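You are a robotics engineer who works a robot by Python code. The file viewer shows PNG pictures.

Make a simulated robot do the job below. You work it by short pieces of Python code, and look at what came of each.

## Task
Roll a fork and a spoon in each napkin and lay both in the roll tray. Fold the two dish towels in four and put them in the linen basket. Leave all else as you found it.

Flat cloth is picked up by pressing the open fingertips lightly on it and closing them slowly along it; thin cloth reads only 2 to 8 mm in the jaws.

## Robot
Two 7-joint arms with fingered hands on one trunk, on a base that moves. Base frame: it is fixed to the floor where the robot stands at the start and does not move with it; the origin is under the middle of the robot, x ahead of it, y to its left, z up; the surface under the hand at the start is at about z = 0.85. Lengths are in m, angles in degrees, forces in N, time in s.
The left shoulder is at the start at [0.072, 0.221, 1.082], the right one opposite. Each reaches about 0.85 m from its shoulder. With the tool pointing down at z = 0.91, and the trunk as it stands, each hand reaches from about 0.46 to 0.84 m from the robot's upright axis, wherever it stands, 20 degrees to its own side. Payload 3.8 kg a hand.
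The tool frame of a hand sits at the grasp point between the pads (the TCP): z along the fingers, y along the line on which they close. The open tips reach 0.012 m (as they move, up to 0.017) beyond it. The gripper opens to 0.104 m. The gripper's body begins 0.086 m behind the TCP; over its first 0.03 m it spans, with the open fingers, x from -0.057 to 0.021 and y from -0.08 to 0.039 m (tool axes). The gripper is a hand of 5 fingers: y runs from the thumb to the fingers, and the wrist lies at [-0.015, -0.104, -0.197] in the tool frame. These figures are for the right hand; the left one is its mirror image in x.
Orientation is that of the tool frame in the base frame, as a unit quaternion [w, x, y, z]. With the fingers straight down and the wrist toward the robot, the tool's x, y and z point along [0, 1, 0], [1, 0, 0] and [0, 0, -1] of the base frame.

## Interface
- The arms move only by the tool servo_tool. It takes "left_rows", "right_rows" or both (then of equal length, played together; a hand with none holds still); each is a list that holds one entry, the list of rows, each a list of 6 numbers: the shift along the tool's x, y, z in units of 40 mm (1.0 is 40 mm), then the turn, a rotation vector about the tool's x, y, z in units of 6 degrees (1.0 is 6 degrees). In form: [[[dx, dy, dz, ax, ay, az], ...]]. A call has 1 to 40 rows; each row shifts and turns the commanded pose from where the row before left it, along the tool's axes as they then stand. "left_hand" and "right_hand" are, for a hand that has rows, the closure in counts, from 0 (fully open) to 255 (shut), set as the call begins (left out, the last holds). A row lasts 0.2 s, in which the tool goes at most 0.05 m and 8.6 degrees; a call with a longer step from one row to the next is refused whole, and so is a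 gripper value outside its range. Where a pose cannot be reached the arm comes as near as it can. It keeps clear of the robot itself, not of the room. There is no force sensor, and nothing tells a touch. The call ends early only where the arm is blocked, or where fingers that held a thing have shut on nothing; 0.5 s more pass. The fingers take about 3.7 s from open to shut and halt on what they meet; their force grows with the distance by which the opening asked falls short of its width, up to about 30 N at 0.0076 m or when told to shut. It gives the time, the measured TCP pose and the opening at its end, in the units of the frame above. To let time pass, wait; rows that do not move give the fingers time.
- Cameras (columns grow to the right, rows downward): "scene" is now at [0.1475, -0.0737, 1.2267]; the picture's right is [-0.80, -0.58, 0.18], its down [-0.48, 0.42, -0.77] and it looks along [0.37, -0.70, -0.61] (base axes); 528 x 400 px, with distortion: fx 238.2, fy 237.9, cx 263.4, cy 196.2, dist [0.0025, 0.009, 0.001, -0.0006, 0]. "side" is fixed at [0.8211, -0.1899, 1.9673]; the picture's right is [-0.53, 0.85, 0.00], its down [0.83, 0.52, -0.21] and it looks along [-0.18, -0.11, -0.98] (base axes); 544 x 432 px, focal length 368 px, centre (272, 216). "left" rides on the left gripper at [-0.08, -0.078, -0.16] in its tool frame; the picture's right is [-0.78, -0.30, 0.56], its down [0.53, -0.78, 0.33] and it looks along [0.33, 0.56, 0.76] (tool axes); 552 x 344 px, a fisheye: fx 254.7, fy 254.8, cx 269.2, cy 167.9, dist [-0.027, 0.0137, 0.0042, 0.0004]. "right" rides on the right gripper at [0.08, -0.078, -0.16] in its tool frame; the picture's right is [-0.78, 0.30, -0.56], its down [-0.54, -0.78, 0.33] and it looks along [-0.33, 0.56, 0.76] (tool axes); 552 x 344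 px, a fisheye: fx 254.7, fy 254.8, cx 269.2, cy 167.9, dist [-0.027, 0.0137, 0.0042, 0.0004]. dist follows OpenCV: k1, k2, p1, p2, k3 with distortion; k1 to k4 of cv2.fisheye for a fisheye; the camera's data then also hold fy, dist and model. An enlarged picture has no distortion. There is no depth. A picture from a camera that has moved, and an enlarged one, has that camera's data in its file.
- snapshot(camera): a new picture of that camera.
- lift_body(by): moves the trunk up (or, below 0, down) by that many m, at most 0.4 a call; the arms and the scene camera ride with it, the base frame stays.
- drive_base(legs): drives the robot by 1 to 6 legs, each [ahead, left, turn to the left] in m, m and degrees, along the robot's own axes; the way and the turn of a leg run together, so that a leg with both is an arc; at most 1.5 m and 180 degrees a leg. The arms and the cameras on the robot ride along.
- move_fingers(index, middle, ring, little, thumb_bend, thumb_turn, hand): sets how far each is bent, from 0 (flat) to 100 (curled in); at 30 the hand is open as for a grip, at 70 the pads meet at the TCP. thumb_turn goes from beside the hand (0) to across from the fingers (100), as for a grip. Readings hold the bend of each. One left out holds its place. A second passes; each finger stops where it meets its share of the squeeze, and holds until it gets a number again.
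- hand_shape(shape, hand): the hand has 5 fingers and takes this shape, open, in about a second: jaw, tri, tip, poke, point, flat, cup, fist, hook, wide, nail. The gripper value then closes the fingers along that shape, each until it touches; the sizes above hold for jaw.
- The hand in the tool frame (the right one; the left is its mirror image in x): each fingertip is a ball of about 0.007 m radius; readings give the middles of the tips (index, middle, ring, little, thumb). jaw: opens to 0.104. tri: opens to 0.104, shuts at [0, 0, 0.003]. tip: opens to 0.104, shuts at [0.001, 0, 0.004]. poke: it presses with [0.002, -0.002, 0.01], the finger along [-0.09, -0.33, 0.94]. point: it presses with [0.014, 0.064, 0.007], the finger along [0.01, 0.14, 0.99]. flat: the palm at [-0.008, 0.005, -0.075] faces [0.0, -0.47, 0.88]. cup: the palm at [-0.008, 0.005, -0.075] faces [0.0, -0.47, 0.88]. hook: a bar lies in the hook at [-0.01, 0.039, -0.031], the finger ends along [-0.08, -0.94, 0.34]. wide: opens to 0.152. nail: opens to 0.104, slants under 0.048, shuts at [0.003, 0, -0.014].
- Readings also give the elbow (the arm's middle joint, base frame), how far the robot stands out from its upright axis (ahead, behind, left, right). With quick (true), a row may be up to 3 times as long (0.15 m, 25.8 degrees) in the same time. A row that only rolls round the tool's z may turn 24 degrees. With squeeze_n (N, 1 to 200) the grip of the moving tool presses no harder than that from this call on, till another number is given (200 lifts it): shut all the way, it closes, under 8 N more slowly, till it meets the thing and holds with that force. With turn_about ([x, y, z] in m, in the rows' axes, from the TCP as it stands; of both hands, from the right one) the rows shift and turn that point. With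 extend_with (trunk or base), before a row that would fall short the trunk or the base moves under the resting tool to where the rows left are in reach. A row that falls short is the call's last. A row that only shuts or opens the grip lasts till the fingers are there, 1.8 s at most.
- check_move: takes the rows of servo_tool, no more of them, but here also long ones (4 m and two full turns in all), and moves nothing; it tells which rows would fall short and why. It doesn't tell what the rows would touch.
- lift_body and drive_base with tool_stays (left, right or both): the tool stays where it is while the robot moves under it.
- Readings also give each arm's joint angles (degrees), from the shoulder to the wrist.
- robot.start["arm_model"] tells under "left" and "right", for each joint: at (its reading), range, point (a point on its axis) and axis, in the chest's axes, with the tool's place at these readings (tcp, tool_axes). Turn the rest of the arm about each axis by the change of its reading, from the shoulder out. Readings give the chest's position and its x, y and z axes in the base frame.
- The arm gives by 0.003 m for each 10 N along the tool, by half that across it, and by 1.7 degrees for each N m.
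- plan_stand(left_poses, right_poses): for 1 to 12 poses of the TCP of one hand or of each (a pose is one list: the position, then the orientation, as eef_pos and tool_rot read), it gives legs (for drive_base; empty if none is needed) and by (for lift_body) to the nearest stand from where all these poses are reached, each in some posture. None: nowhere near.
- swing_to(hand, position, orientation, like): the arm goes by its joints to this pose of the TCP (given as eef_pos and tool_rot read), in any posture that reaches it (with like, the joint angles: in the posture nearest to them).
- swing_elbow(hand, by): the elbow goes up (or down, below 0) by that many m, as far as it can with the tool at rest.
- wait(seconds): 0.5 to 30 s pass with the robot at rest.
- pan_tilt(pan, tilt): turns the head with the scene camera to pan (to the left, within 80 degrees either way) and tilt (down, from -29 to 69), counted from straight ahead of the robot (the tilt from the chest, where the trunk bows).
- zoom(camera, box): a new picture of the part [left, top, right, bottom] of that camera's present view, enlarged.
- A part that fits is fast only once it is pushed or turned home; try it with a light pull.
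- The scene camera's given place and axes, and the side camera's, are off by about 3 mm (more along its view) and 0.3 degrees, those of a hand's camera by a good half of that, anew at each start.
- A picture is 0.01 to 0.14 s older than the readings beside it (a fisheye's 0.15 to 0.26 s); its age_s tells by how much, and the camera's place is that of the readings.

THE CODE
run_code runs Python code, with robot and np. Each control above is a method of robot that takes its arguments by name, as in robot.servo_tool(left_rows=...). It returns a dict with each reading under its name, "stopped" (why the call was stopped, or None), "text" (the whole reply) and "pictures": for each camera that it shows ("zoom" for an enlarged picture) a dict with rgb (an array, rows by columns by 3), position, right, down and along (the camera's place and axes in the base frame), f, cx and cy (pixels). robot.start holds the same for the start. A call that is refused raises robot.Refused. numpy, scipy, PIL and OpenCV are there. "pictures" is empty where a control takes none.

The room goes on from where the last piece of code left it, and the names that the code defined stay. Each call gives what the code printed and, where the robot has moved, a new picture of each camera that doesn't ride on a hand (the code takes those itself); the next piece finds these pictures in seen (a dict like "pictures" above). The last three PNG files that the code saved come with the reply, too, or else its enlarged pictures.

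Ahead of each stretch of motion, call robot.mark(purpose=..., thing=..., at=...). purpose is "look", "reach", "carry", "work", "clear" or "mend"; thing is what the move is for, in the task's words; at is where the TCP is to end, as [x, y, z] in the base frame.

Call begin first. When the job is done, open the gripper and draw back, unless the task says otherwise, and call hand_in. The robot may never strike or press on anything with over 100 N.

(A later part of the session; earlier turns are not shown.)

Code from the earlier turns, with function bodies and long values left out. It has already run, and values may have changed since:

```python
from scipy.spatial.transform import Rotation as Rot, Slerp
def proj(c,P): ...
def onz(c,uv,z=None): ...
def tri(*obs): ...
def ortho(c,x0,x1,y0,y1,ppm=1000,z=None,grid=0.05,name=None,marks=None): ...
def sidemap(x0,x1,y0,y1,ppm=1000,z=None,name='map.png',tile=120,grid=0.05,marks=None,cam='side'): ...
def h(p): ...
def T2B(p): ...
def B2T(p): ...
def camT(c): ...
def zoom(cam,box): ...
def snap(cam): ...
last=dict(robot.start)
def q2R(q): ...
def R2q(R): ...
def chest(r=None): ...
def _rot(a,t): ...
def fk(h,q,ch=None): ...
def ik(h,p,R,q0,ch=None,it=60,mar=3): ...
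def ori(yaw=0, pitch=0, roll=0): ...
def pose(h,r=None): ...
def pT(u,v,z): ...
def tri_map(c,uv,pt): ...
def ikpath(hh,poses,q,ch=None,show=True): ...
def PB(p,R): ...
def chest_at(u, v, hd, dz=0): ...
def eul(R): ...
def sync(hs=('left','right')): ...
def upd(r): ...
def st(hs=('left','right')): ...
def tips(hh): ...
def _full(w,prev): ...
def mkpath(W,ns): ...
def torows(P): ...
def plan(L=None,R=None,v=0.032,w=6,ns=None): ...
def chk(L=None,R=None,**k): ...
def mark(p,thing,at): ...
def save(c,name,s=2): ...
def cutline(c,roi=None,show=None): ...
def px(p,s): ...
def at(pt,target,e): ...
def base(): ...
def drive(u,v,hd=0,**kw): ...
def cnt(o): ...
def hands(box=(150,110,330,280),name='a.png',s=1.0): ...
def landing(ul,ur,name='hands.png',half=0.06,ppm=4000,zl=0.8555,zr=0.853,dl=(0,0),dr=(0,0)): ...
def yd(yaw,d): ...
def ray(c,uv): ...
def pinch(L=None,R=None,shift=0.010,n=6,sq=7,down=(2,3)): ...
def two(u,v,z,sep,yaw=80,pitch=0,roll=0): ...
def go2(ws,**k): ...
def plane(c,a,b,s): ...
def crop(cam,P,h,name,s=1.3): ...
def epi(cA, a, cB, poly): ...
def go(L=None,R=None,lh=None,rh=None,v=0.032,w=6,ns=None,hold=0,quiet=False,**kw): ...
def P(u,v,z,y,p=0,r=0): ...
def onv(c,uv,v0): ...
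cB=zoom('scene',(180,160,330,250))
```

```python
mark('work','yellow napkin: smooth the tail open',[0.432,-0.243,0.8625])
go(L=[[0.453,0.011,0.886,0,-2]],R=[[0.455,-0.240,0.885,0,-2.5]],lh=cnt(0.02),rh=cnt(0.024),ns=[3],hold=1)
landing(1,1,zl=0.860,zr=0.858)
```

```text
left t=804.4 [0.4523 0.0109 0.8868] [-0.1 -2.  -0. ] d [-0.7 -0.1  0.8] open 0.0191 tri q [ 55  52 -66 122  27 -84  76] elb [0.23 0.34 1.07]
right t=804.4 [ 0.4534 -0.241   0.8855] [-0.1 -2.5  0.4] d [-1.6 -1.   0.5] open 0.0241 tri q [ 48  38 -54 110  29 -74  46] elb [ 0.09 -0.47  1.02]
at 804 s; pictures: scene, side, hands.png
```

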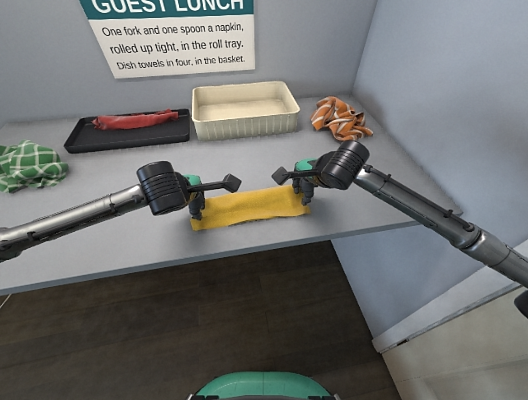

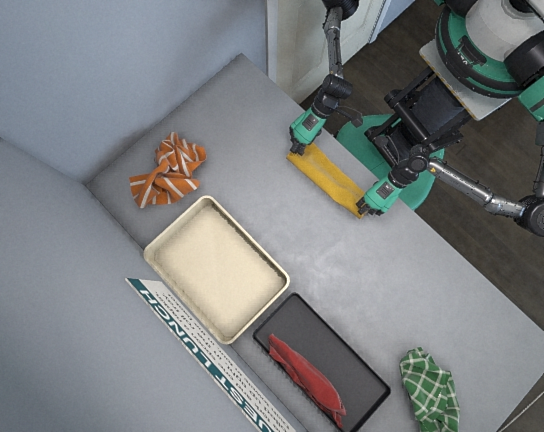

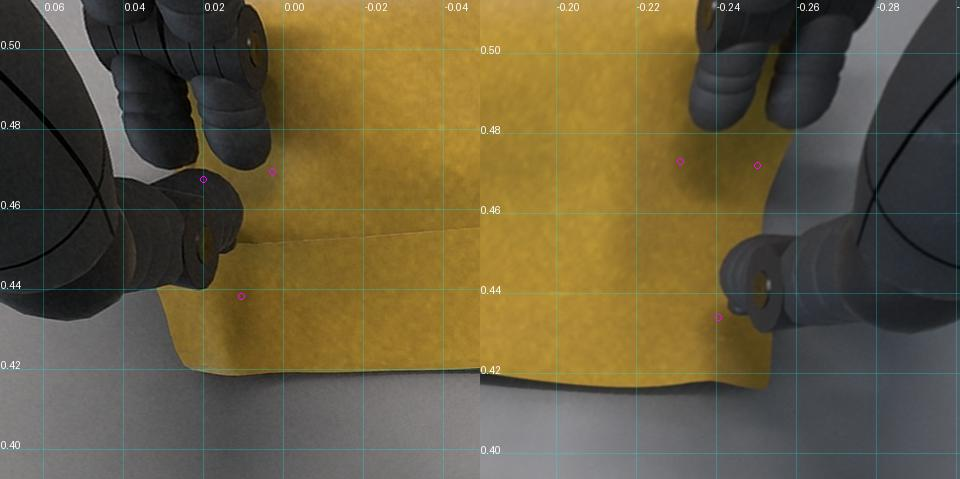

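```python
go(L=[[0.457,0.012,0.873],[0.457,0.012,0.866]],R=[[0.459,-0.240,0.871],[0.459,-0.240,0.8635]],ns=[2,2])
go(L=[[0.451,0.012],[0.433,0.012]],R=[[0.453,-0.24],[0.436,-0.24]],lh=cnt(0.067),rh=cnt(0.07),ns=[1,7],hold=1)
hands((110,70,330,290))
sidemap(0.36,0.56,-0.30,0.06,2600,0.862,'m.png',tile=70,grid=0.02)
```

```text
left t=805.7 [0.4557 0.0113 0.8676] [-0.1 -2.  -0. ] d [-1.3 -0.7  1.6] open 0.0204 tri q [ 53  51 -68 120  24 -82  76] elb [0.23 0.34 1.06]
right t=805.7 [ 0.4578 -0.2406  0.866 ] [-0.  -2.5  0.4] d [-1.2 -0.6  2.5] open 0.0244 tri q [ 46  38 -55 107  27 -71  46] elb [ 0.09 -0.46  1.02]
left t=808.1 [0.4319 0.0118 0.8667] [-0.1 -2.  -0. ] d [-1.1 -0.2  0.7] open 0.0323 tri q [ 51  52 -68 125  23 -84  78] elb [0.22 0.34 1.06]
right t=808.1 [ 0.4349 -0.2414  0.8648] [-0.1 -2.3  0.3] d [-1.1 -1.4  1.3] open 0.0748 tri q [ 44  40 -55 112  26 -73  48] elb [ 0.08 -0.47  1.02]
at 808 s; pictures: scene, side, a.png, m.png
```

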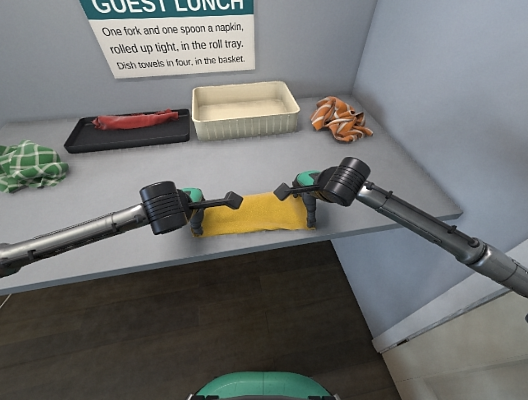

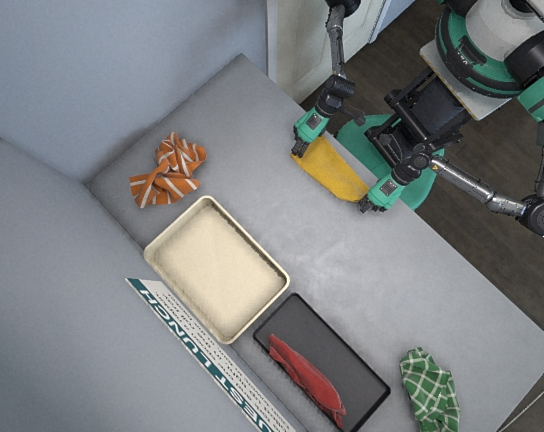

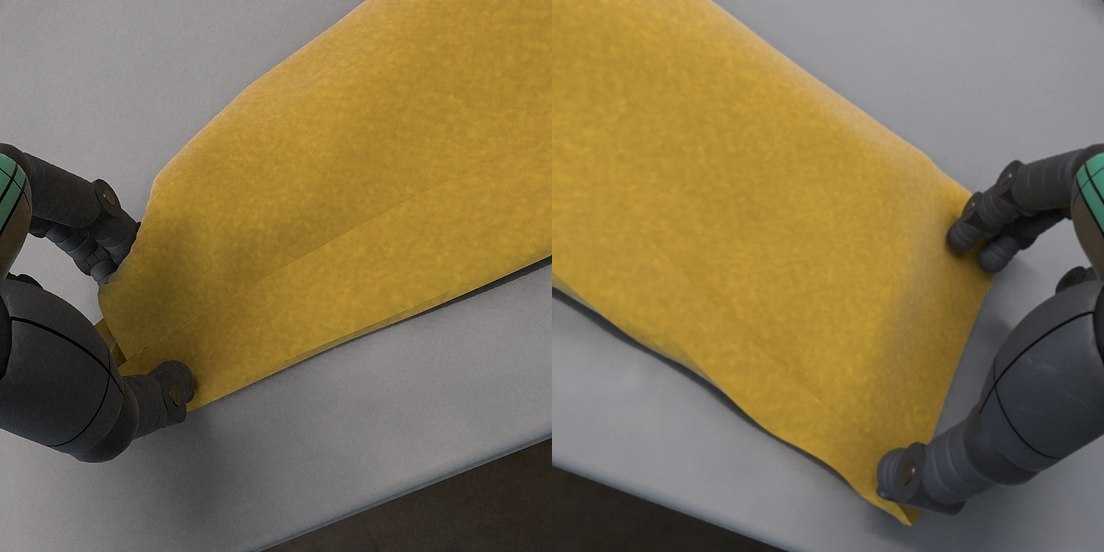

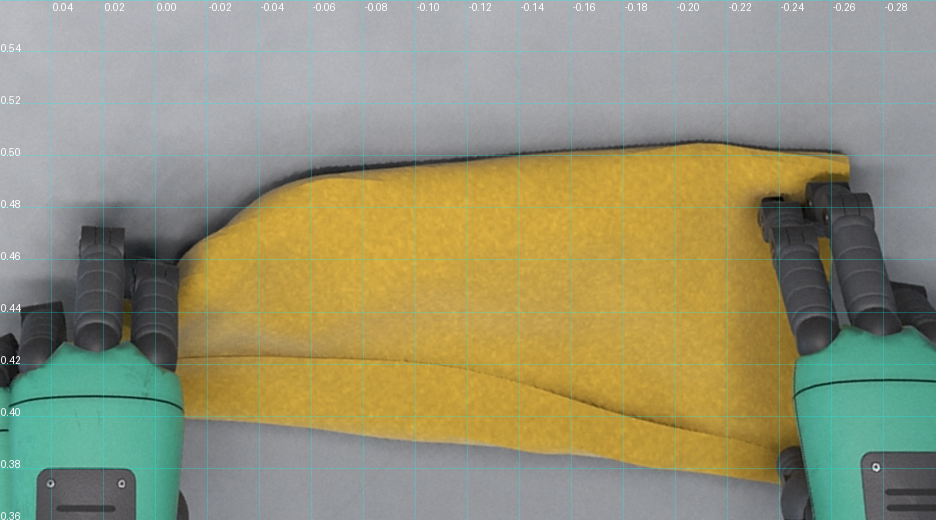

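```python
mark('reach','ends of the yellow roll',[0.475,-0.243,0.8625])
go(L=[[0.434,0.012,0.885],[0.452,0.018,0.91,0,1]],R=[[0.437,-0.241,0.883],[0.472,-0.246,0.907,0,1]],lh=cnt(0.055),rh=cnt(0.06),ns=[3,3])
hands((110,70,330,290))
sidemap(0.35,0.55,-0.30,0.06,2600,0.866,'m.png',tile=70,grid=0.02)
cB=zoom('scene',(180,165,330,255));save(cB,'b.png',1.8)
```

```text
left t=810.1 [0.4506 0.0172 0.9105] [-0.1  1.2  0.1] d [-1.4 -0.8  0.5] open 0.0536 tri q [ 57  52 -64 123  34 -87  73] elb [0.23 0.34 1.08]
right t=810.1 [ 0.4709 -0.2474  0.9071] [0.  0.9 0.1] d [-1.1 -1.4  0.1] open 0.0714 tri q [ 53  36 -53 104  35 -78  42] elb [ 0.12 -0.46  1.03]
at 813 s; pictures: scene, side, a.png, m.png, b.png
```

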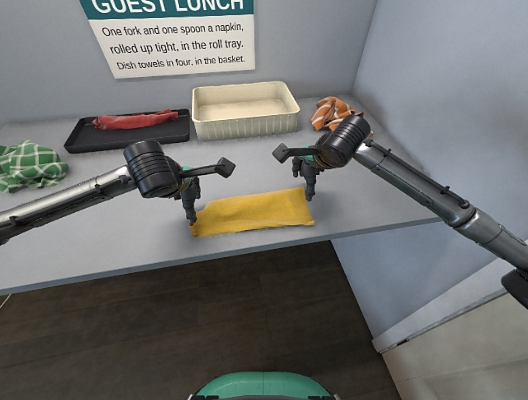

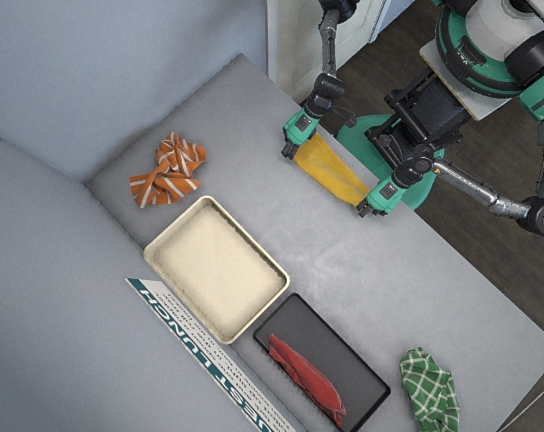

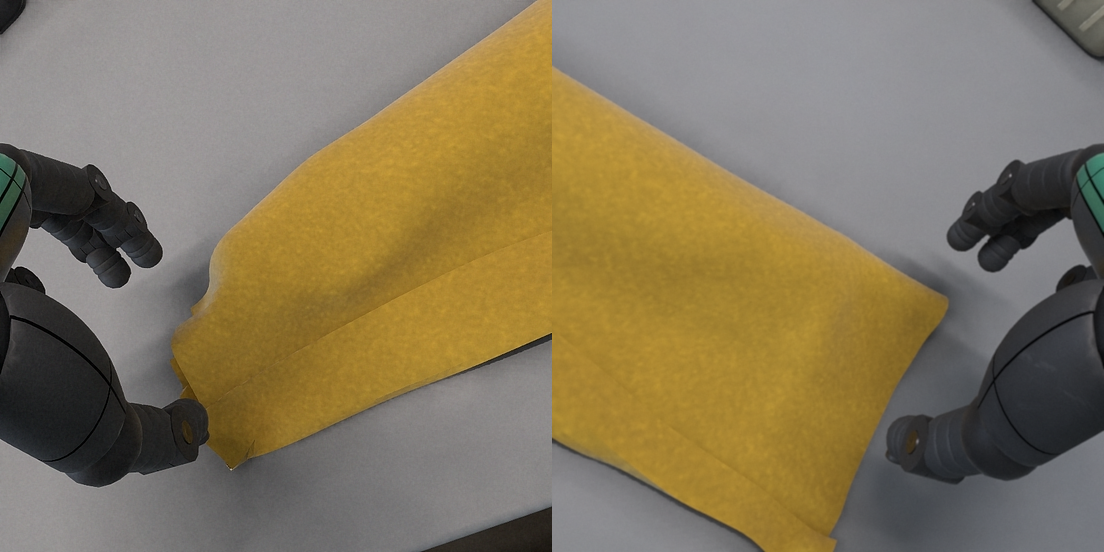

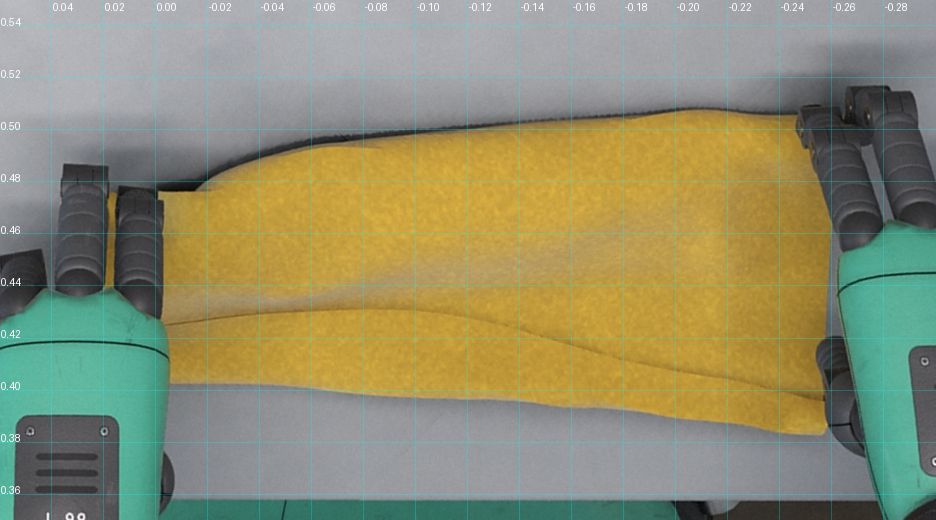

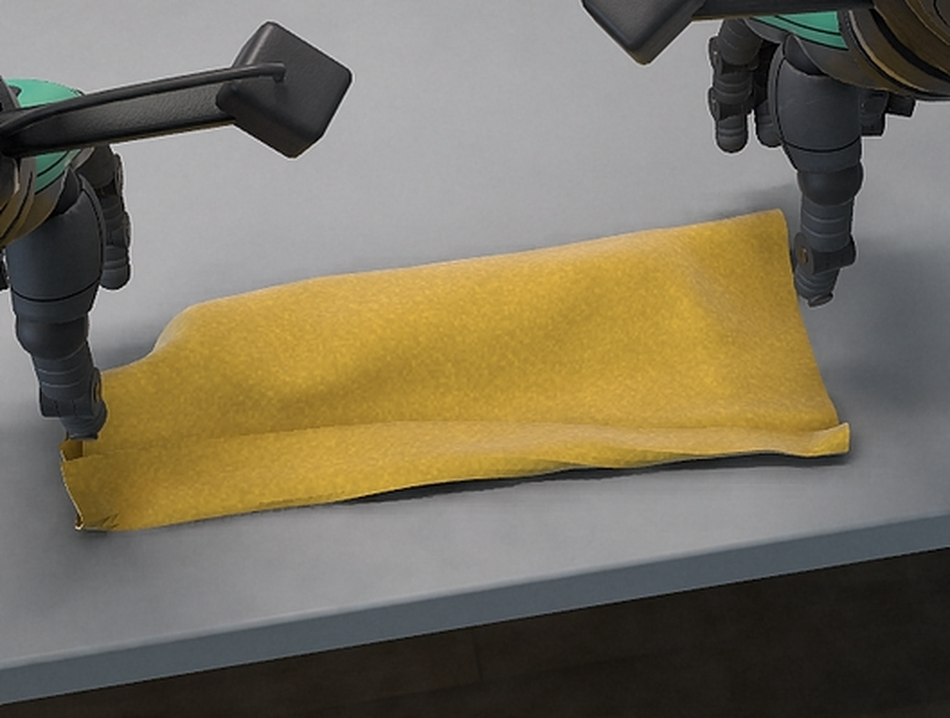

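```python
go(L=[[0.461,0.010,0.897,0,1]],R=[[0.481,-0.239,0.897,0,1]],lh=cnt(0.04),rh=cnt(0.056),ns=[3],hold=2)
landing(1,1,zl=0.862,zr=0.86)
print(tips('left')[[0,1,4]].round(4),tips('right')[[0,1,4]].round(4))
```

```text
left t=816.7 [0.4601 0.0096 0.8974] [-0.1  1.1  0. ] d [-0.9 -0.4  0.4] open 0.0391 tri q [ 57  50 -65 119  32 -86  73] elb [0.24 0.33 1.07]
right t=816.7 [ 0.4794 -0.2399  0.8969] [0.  0.8 0.1] d [-1.6 -0.9 -0.1] open 0.0563 tri q [ 53  34 -54 102  33 -77  42] elb [ 0.12 -0.45  1.03]
[[0.4867 0.0017 0.8927]
 [0.487  0.0191 0.8935]
 [0.4317 0.0091 0.895 ]] [[ 0.514  -0.2306  0.8923]
 [ 0.5143 -0.249   0.8922]
 [ 0.4437 -0.2409  0.8944]]
at 817 s; pictures: scene, side, hands.png
```

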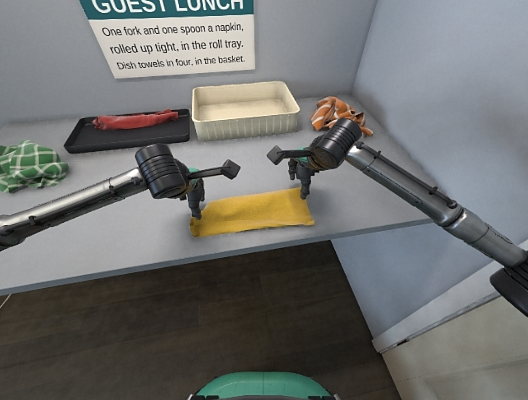

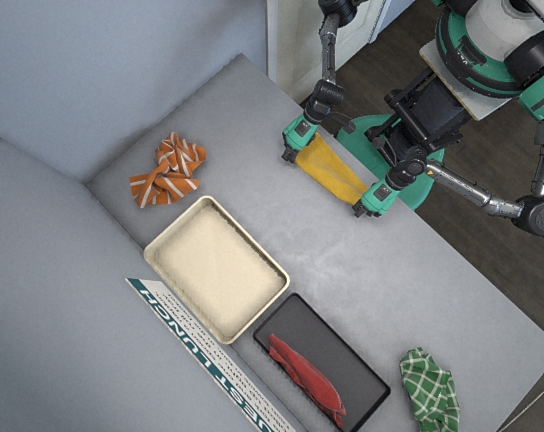

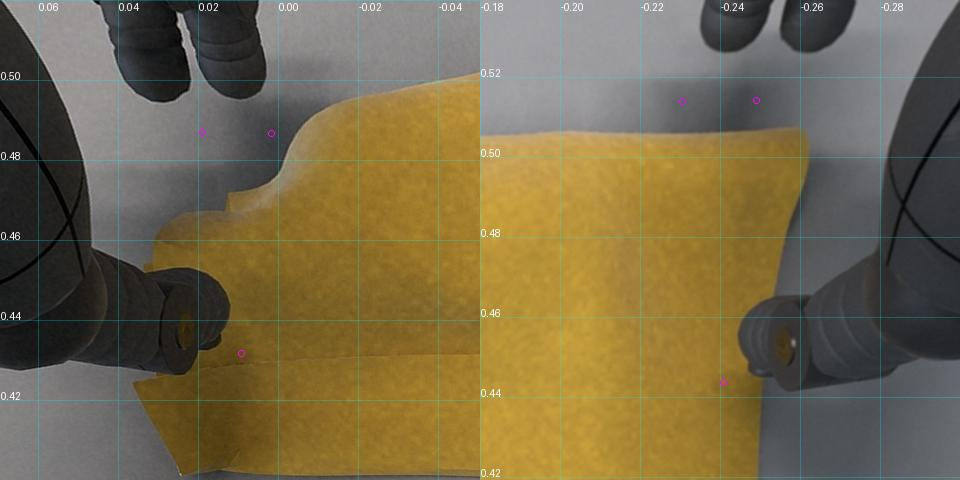

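```python
go(L=[[0.463,0.013,0.875,0,0],[0.463,0.013,0.8645]],R=[[0.481,-0.237,0.872,0,0],[0.481,-0.237,0.862]],ns=[3,3])
go(L=[[0.464,0.013],[]],R=[[],[]],lh=255,rh=255,squeeze_n=7,ns=[10,4])
mark('carry','yellow roll to the roll tray',[0.86,0.115,0.87])
go(L=[[0.466,0.013,0.878],[0.485,0.013,0.915]],R=[[0.482,-0.237,0.876],[0.492,-0.237,0.912]],lh=255,rh=255,squeeze_n=15,ns=[3,5])
cB=zoom('scene',(180,145,330,240));save(cB,'b.png',1.8)
hands((110,70,330,290))
```

```text
left t=818.1 [0.4622 0.0125 0.867 ] [ 0.   0.1 -0.1] d [-0.8 -0.5  2.5] open 0.0391 tri q [ 54  50 -66 118  28 -81  74] elb [0.23 0.33 1.06]
right t=818.1 [ 0.4797 -0.2384  0.8642] [-0.1  0.   0. ] d [-1.3 -1.4  2.2] open 0.0567 tri q [ 50  33 -55 100  30 -72  43] elb [ 0.11 -0.45  1.02]
left t=823.6 [0.462  0.0122 0.8679] [ 0.   0.1 -0.1] d [-2.  -0.8  3.4] open 0.0 tri q [ 54  50 -66 118  28 -81  74] elb [0.23 0.33 1.06]
right t=823.6 [ 0.4796 -0.2377  0.8651] [-0.1 -0.2  0. ] d [-1.4 -0.7  3.1] open 0.0 tri q [ 50  33 -55 100  30 -72  43] elb [ 0.11 -0.45  1.02]
left t=825.6 [0.4835 0.013  0.9155] [-0.1  0.2 -0.1] d [-1.5 -0.   0.5] open 0.0 tri q [ 60  50 -64 116  34 -85  70] elb [0.25 0.33 1.08]
right t=825.6 [ 0.4907 -0.2384  0.912 ] [ 0.  -0.2  0. ] d [-1.3 -1.4  0. ] open 0.0 tri q [ 55  32 -54 100  34 -77  41] elb [ 0.13 -0.45  1.04]
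at 826 s; pictures: scene, side, b.png, a.png
```

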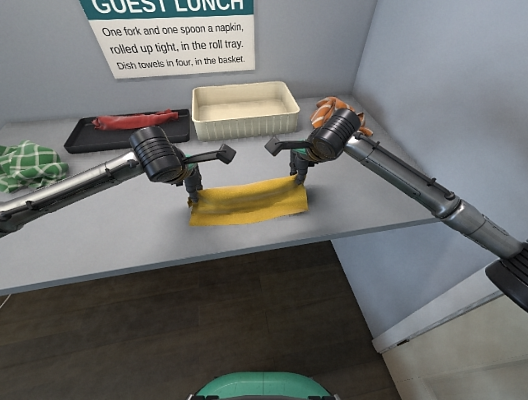

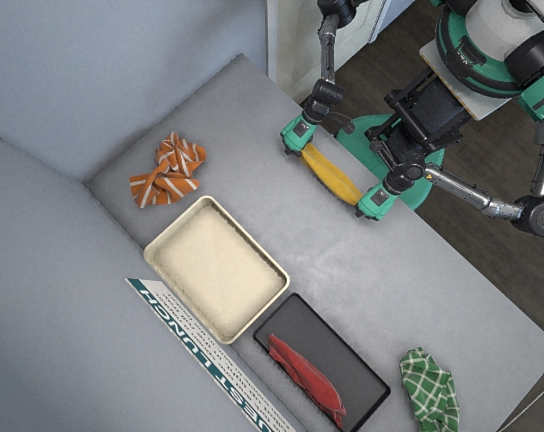

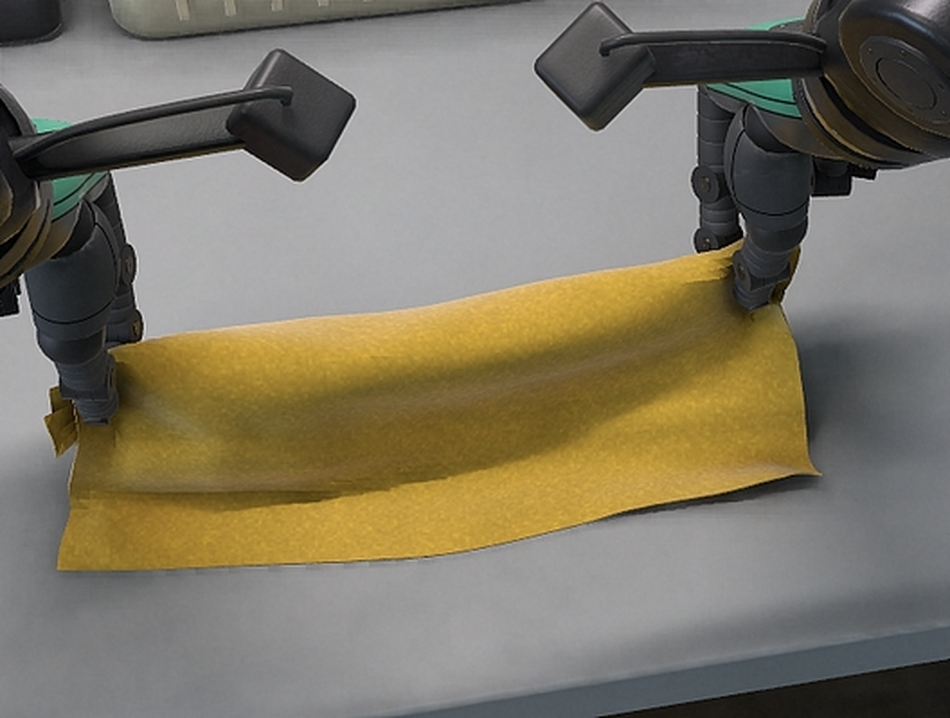

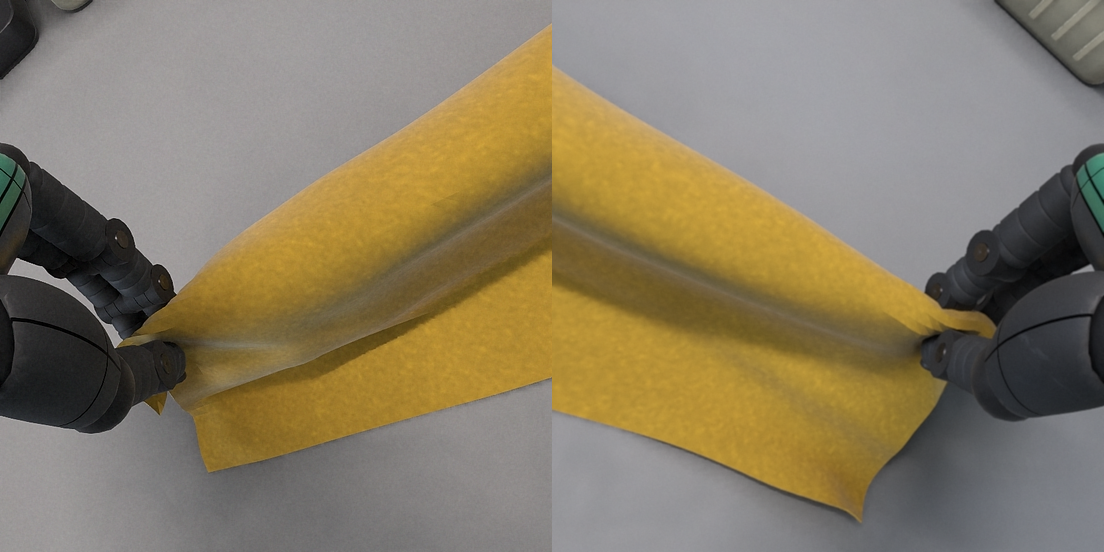

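```python
b=base();Rb=Rot.from_euler('z',b[2],degrees=True)
pl=Rb.apply([0.62,0.127,0])[:2]+b[:2];pr=Rb.apply([0.62,-0.127,0])[:2]+b[:2];print(pl,pr)
go(L=[[0.53,0.0,0.945,-4,-2],[*pl,0.975,b[2],-6]],R=[[0.515,-0.255,0.941,-4,-2],[*pr,0.971,b[2],-6]],ns=[4,4])
drive(0.125,0.236,0)
cB=zoom('scene',(175,75,355,200));save(cB,'b.png',1.8)
hands((60,40,330,290))
sidemap(0.68,1.0,0.02,0.46,2100,0.885,'m.png',tile=80,grid=0.02)
```

```text
[ 0.58785547 -0.04305077] [ 0.54026062 -0.29255173]
left t=827.7 [ 0.5866 -0.0443  0.9758] [-10.9  -5.9   0.1] d [-1.2 -1.2  0.8] open 0.0 tri q [ 70  36 -63  94  37 -75  52] elb [0.29 0.27 1.1 ]
right t=827.7 [ 0.539  -0.2939  0.971 ] [-10.7  -6.2   0.1] d [-1.3 -1.3  0. ] open 0.0 tri q [ 60  32 -50  95  30 -79  45] elb [ 0.15 -0.45  1.06]
base [0.125 0.243 0.   ]
left t=830.2 [0.7447 0.3636 0.9762] [-0.4 -6.2  0.1] d [0. 0. 0.] open 0.0 tri q [ 70  36 -63  95  37 -75  52] elb [0.4  0.61 1.1 ]
right t=830.2 [0.743  0.1087 0.9714] [-0.2 -6.4  0.1] d [0. 0. 0.] open 0.0 tri q [ 60  32 -50  95  30 -79  45] elb [ 0.39 -0.12  1.06]
at 831 s; pictures: scene, side, b.png, a.png, m.png
```

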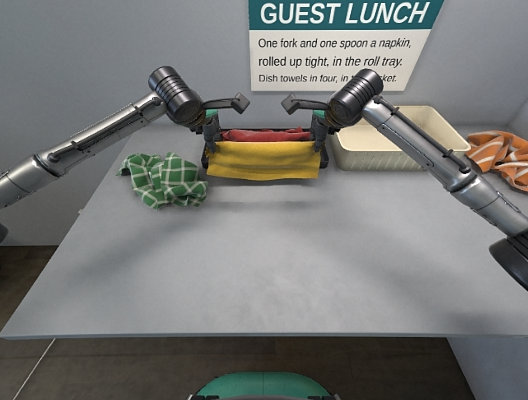

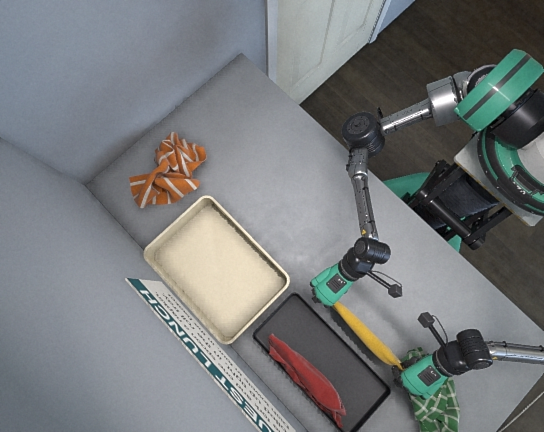

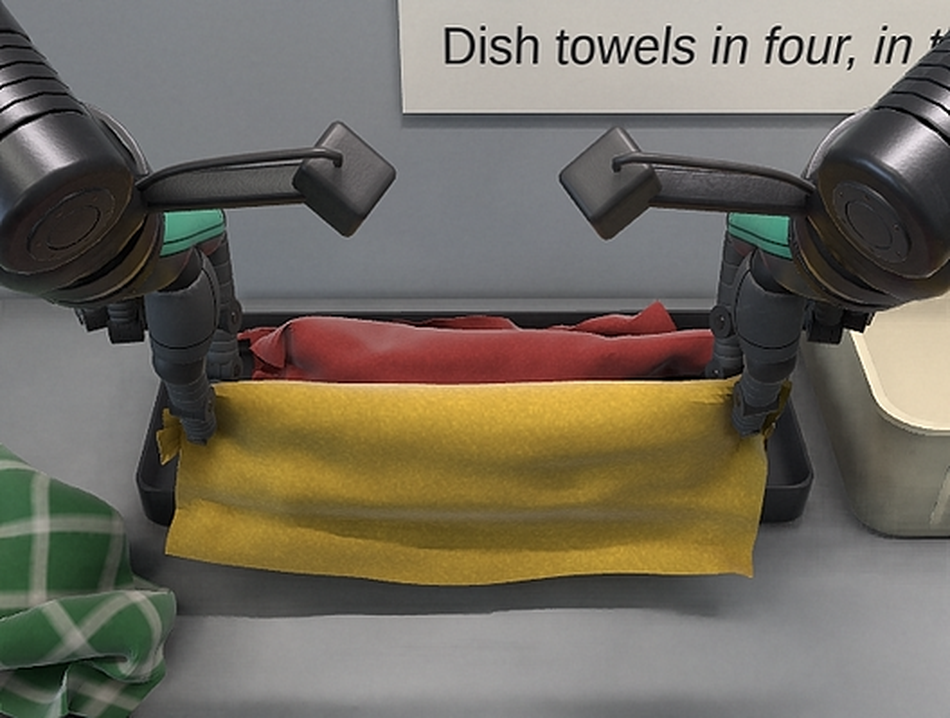

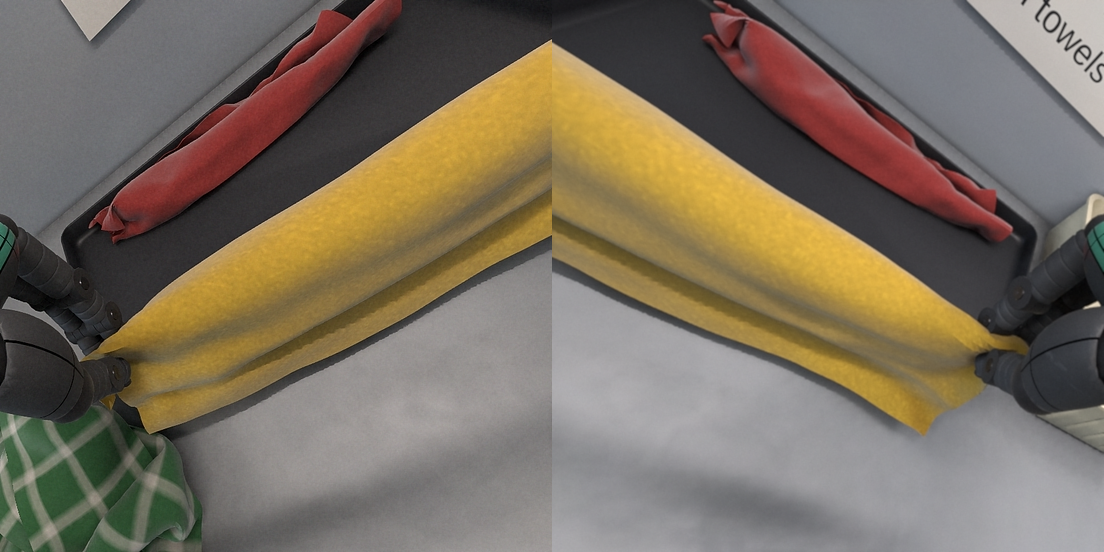

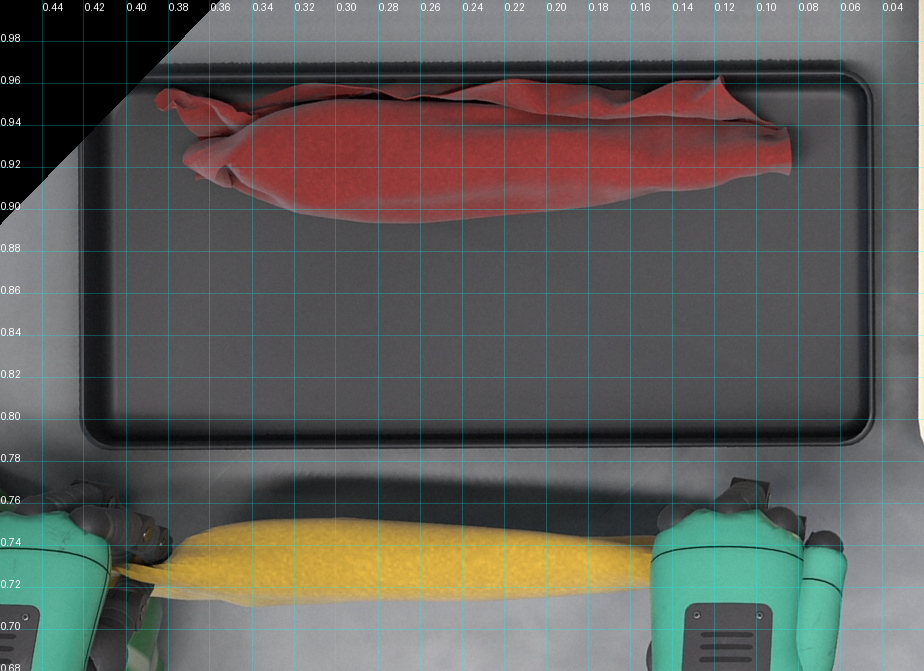

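```python
cl,cr=hands((60,40,330,290))
print(tri((cB,px((752,577),1.8)),(cr,(925-552,435))))
print(tri((cB,px((165,553),1.8)),(cl,(148,433))))
def onu(c,uv,u0):
    o=c['position'];d=np.ravel(ray(c,uv));return o+d*(u0-o[0])/d[0]
print(onu(cB,px((460,586),1.8),0.735),onu(cB,px((460,382),1.8),0.75))
qL=np.array(last['left_joint angles']);qR=np.array(last['right_joint angles']);ch=chest_at(*base())
ikpath('left',[P(0.92,0.36,0.975,0,-15),P(0.865,0.36,0.873,0,-8)],qL,ch);ikpath('right',[P(0.92,0.107,0.972,0,-15),P(0.865,0.107,0.87,0,-8)],qR,ch);
```

```text
(array([0.71440926, 0.09752538, 0.88582844]), array([0.0027, 0.0027]))
(array([0.72178453, 0.39064797, 0.8974118 ]), array([0.0009, 0.0009]))
[0.735      0.24306649 0.8616671 ] [0.75       0.24260748 0.97994837]
[0.92  0.36  0.975] err 0.0001 worst 0.0002 [ 83.   7. -63.  32.  38. -44.  31.] elbow [0.45 0.47 1.14]
[0.865 0.36  0.873] err 0.0001 worst 0.0002 [ 72.  14. -65.  46.  35. -48.  39.] elbow [0.43 0.51 1.09]
[0.92  0.107 0.972] err 0.0001 worst 0.0002 [ 80.   6. -51.  31.  30. -45.  26.] elbow [0.45 0.01 1.13]
[0.865 0.107 0.87 ] err 0.0001 worst 0.0002 [ 67.  12. -53.  46.  28. -50.  32.] elbow [ 0.43 -0.02  1.07]
at 831 s; pictures: a.png
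```

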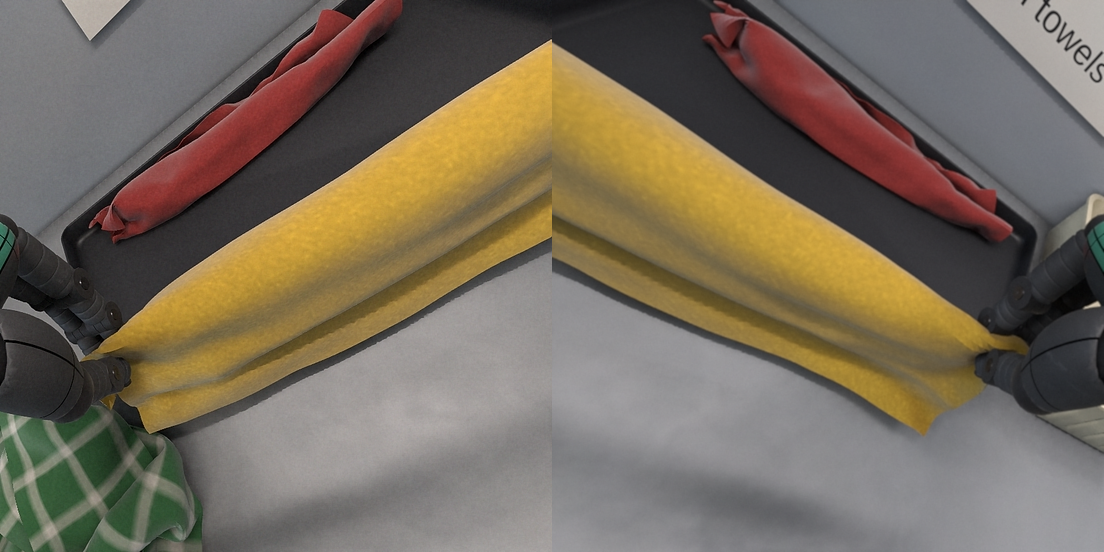

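```python
go(L=[[0.83,0.361,0.998,0,-12],[0.937,0.36,0.996,0,-20]],R=[[0.83,0.107,0.995,0,-12],[0.937,0.106,0.993,0,-20]],ns=[4,5],hold=1)
go(L=[[0.915,0.36,0.965,0,-15],[0.885,0.36,0.925,0,-10]],R=[[0.915,0.106,0.962,0,-15],[0.885,0.106,0.922,0,-10]],ns=[3,3])
hands((60,40,330,290))
sidemap(0.78,1.0,0.02,0.46,2100,0.885,'m.png',tile=80,grid=0.02)
```

```text
left t=833.9 [0.9376 0.3615 0.9952] [ -0.2 -20.    0.1] d [ 0.6  1.5 -0.8] open 0.0 tri q [ 84   5 -60  28  33 -40  31] elb [0.45 0.46 1.15]
right t=833.9 [0.9376 0.1079 0.9925] [  0.1 -20.    0. ] d [ 0.6  1.9 -0.5] open 0.0 tri q [ 81   4 -49  28  26 -40  26] elb [0.45 0.02 1.14]
left t=835.8 [0.8859 0.3611 0.9241] [-0.1 -9.9  0.2] d [ 0.9  1.1 -0.9] open 0.0 tri q [ 76  13 -64  43  36 -50  36] elb [0.44 0.5  1.11]
right t=835.8 [0.8853 0.1073 0.9214] [-0.  -9.9 -0.2] d [ 0.3  1.3 -0.6] open 0.0 tri q [ 72  11 -52  43  29 -52  30] elb [ 0.44 -0.01  1.1 ]
at 836 s; pictures: scene, side, a.png, m.png
```

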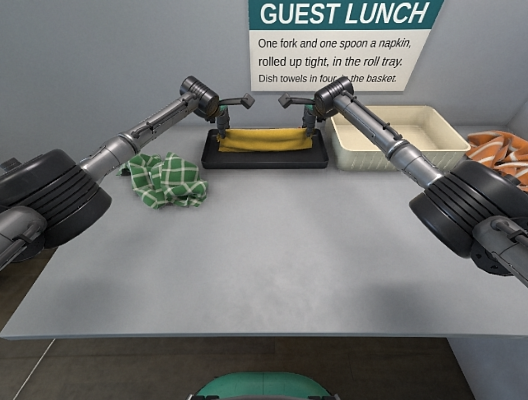

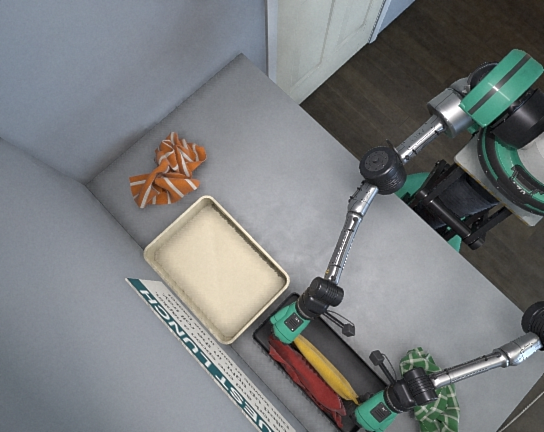

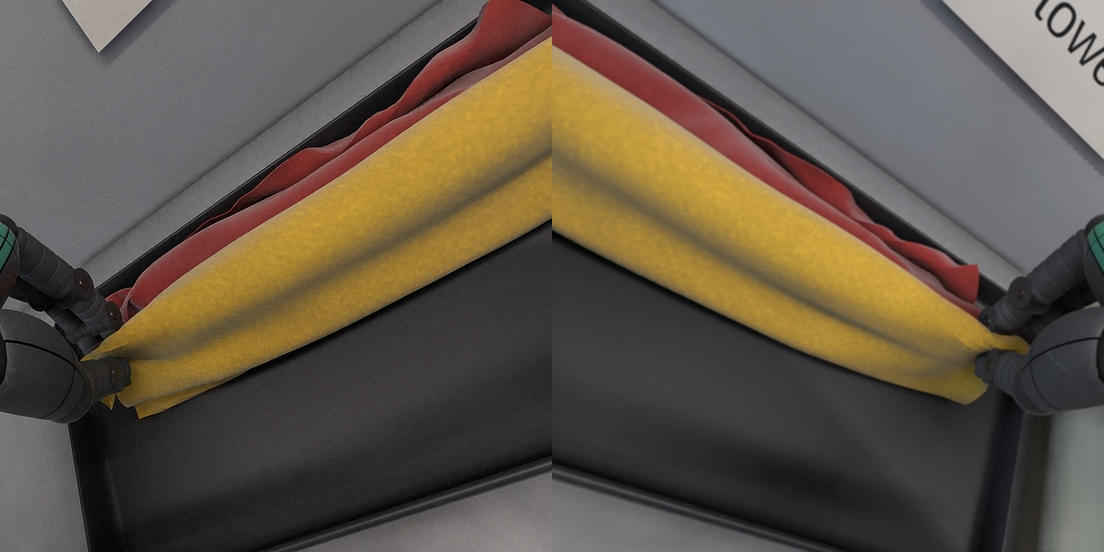

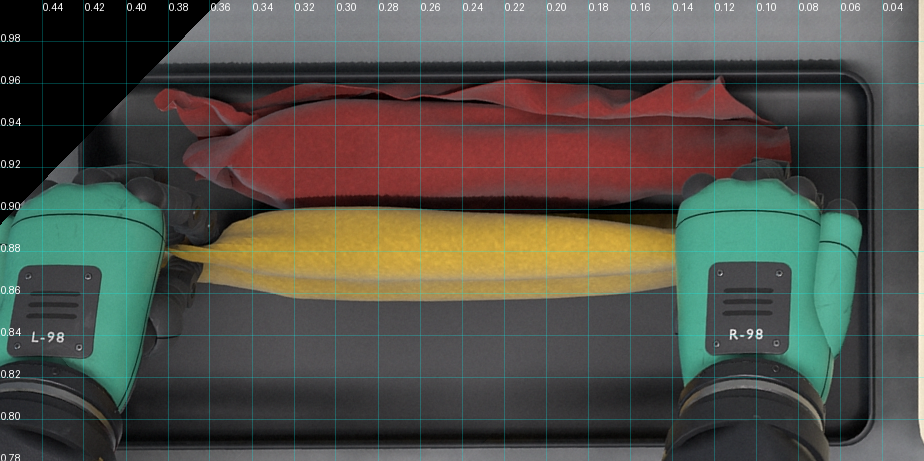

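```python
go(L=[[0.858,0.36,0.903,0,-3],[0.834,0.36,0.886,0,4]],R=[[0.858,0.106,0.90,0,-3],[0.834,0.106,0.883,0,4]],ns=[3,3])
hands((60,40,330,290))
sidemap(0.78,1.0,0.02,0.46,2100,0.875,'m.png',tile=80,grid=0.02)
```

```text
left t=837.4 [0.834  0.3605 0.8854] [-0.   4.  -0.1] d [-0.   0.5 -0.6] open 0.0 tri q [ 74  13 -62  46  43 -62  31] elb [0.44 0.5  1.1 ]
right t=837.4 [0.8348 0.1076 0.8831] [-0.1  4.2  0.1] d [0.8 1.6 0.1] open 0.0 tri q [ 70  11 -50  45  35 -64  26] elb [ 0.43 -0.01  1.09]
at 838 s; pictures: scene, side, a.png, m.png
```

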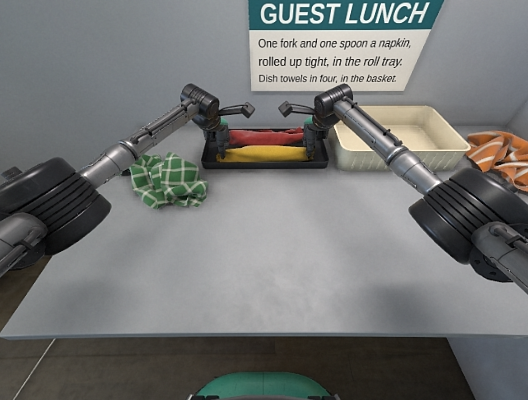

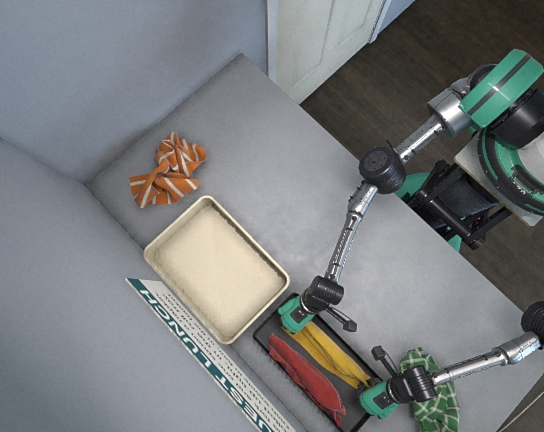

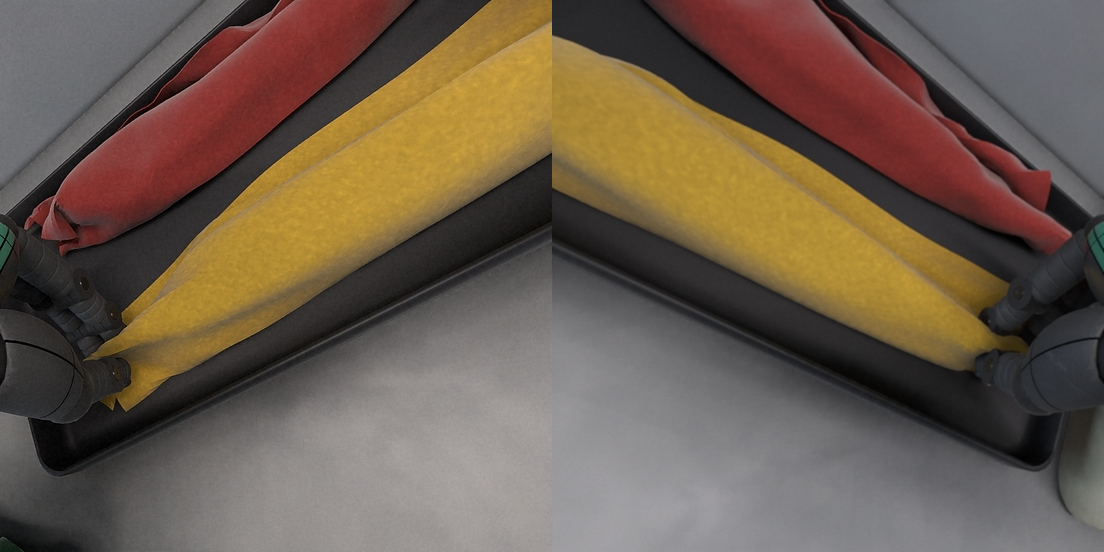

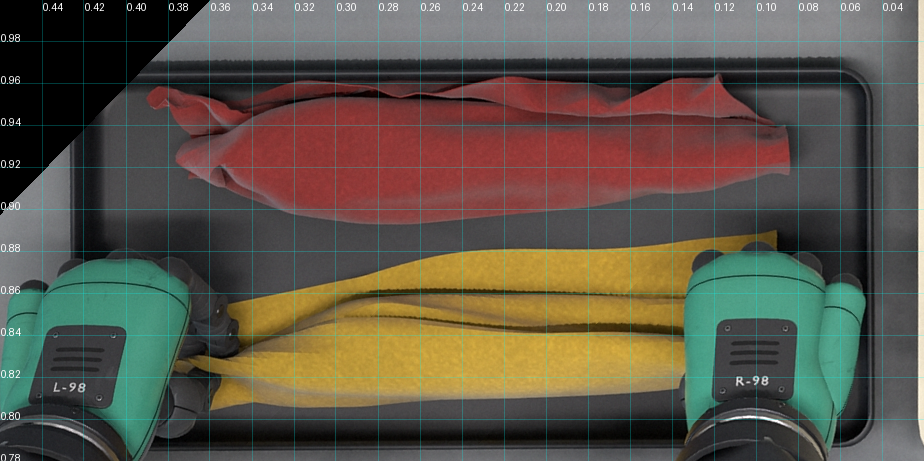

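```python
go(L=[[0.852,0.36,0.886,0,3],[0.872,0.359,0.877,0,-2]],R=[[0.854,0.106,0.883,0,3],[0.876,0.107,0.874,0,-3]],ns=[3,4])
hands((60,40,330,290))
sidemap(0.78,1.0,0.02,0.46,2100,0.875,'m.png',tile=80,grid=0.02)
```

```text
left t=839.5 [0.8723 0.36   0.8776] [-0.1 -2.  -0. ] d [0.3 1.  0.6] open 0.0 tri q [ 77   5 -62  28  42 -49  26] elb [0.45 0.46 1.11]
right t=839.5 [0.8753 0.1079 0.8743] [-0.1 -2.7 -0.2] d [-0.7  0.9  0.3] open 0.0 tri q [ 75   4 -50  26  33 -49  22] elb [0.44 0.02 1.11]
at 841 s; pictures: scene, side, a.png, m.png
```

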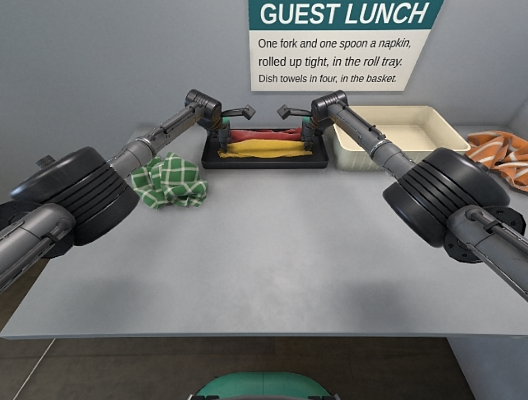

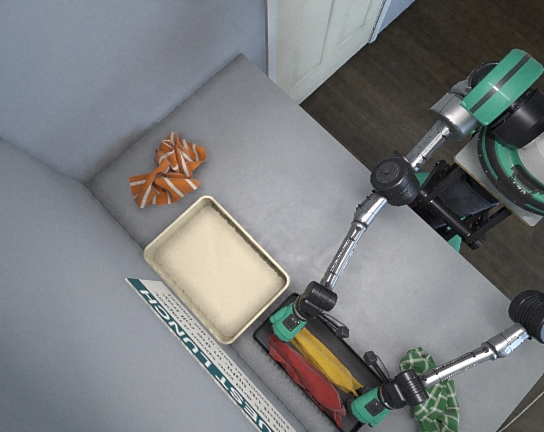

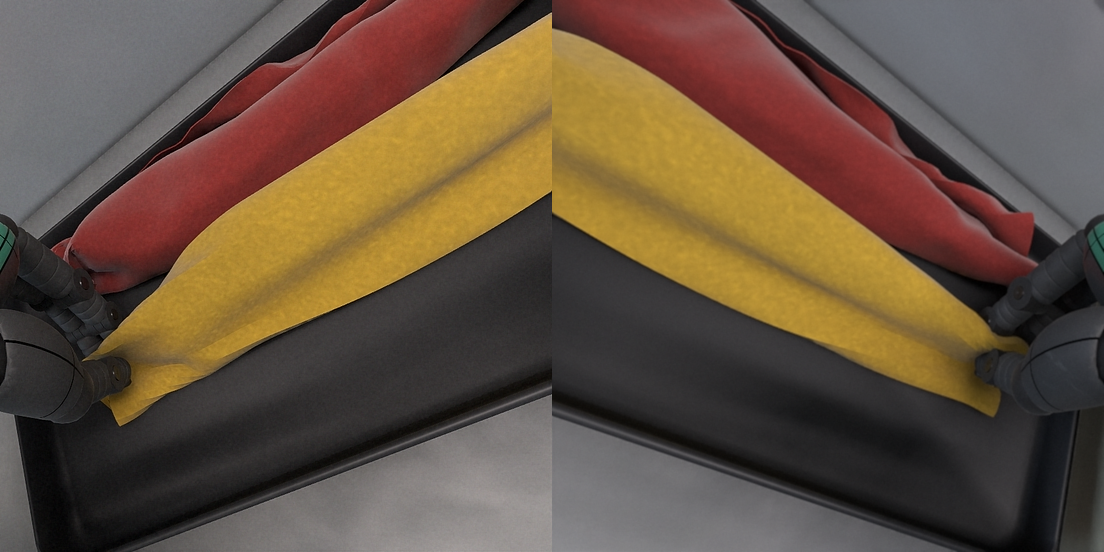

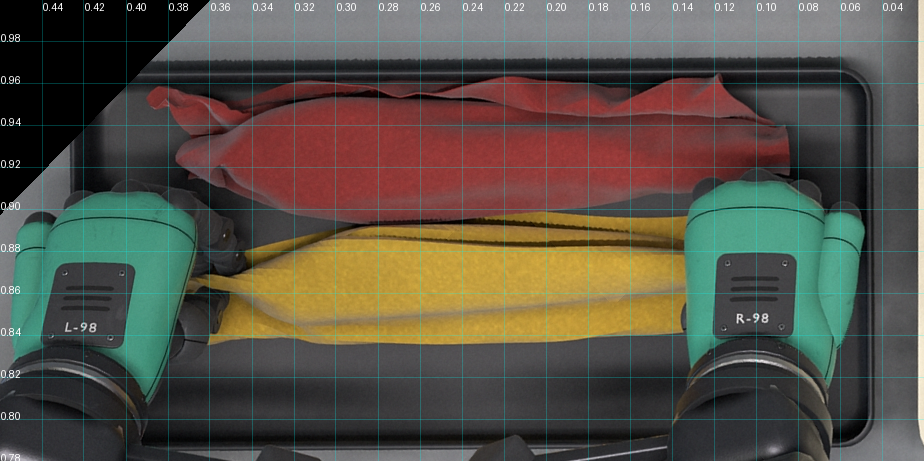

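```python
mark('clear','yellow roll',[0.70,0.10,0.97])
go(L=[[0.870,0.36,0.879,0,-3],[0.868,0.366,0.907,0,-4],[0.80,0.385,0.96,0,-4],[0.72,0.40,0.975,0,-2]],R=[[0.874,0.107,0.876,0,-4],[0.872,0.102,0.905,0,-5],[0.80,0.10,0.96,0,-4],[0.72,0.10,0.975,0,-2]],lh=cnt(0.024),rh=cnt(0.024),ns=[6,3,3,3])
hands((60,40,330,290))
sidemap(0.78,1.0,0.02,0.46,2100,0.875,'m.png',tile=60,grid=0.02)
cB=zoom('scene',(195,115,335,185));save(cB,'b.png',1.8)
```

```text
left t=845.1 [0.7211 0.4013 0.9752] [ 0.1 -2.   0.2] d [1.1 1.3 0.2] open 0.0239 tri q [ 68  42 -59  99  42 -78  48] elb [0.38 0.64 1.1 ]
right t=845.1 [0.7203 0.1014 0.9749] [-0.1 -1.7 -0.2] d [ 0.3  1.4 -0.1] open 0.0256 tri q [ 59  33 -47  98  34 -84  43] elb [ 0.38 -0.12  1.06]
at 845 s; pictures: scene, side, a.png, m.png, b.png
```

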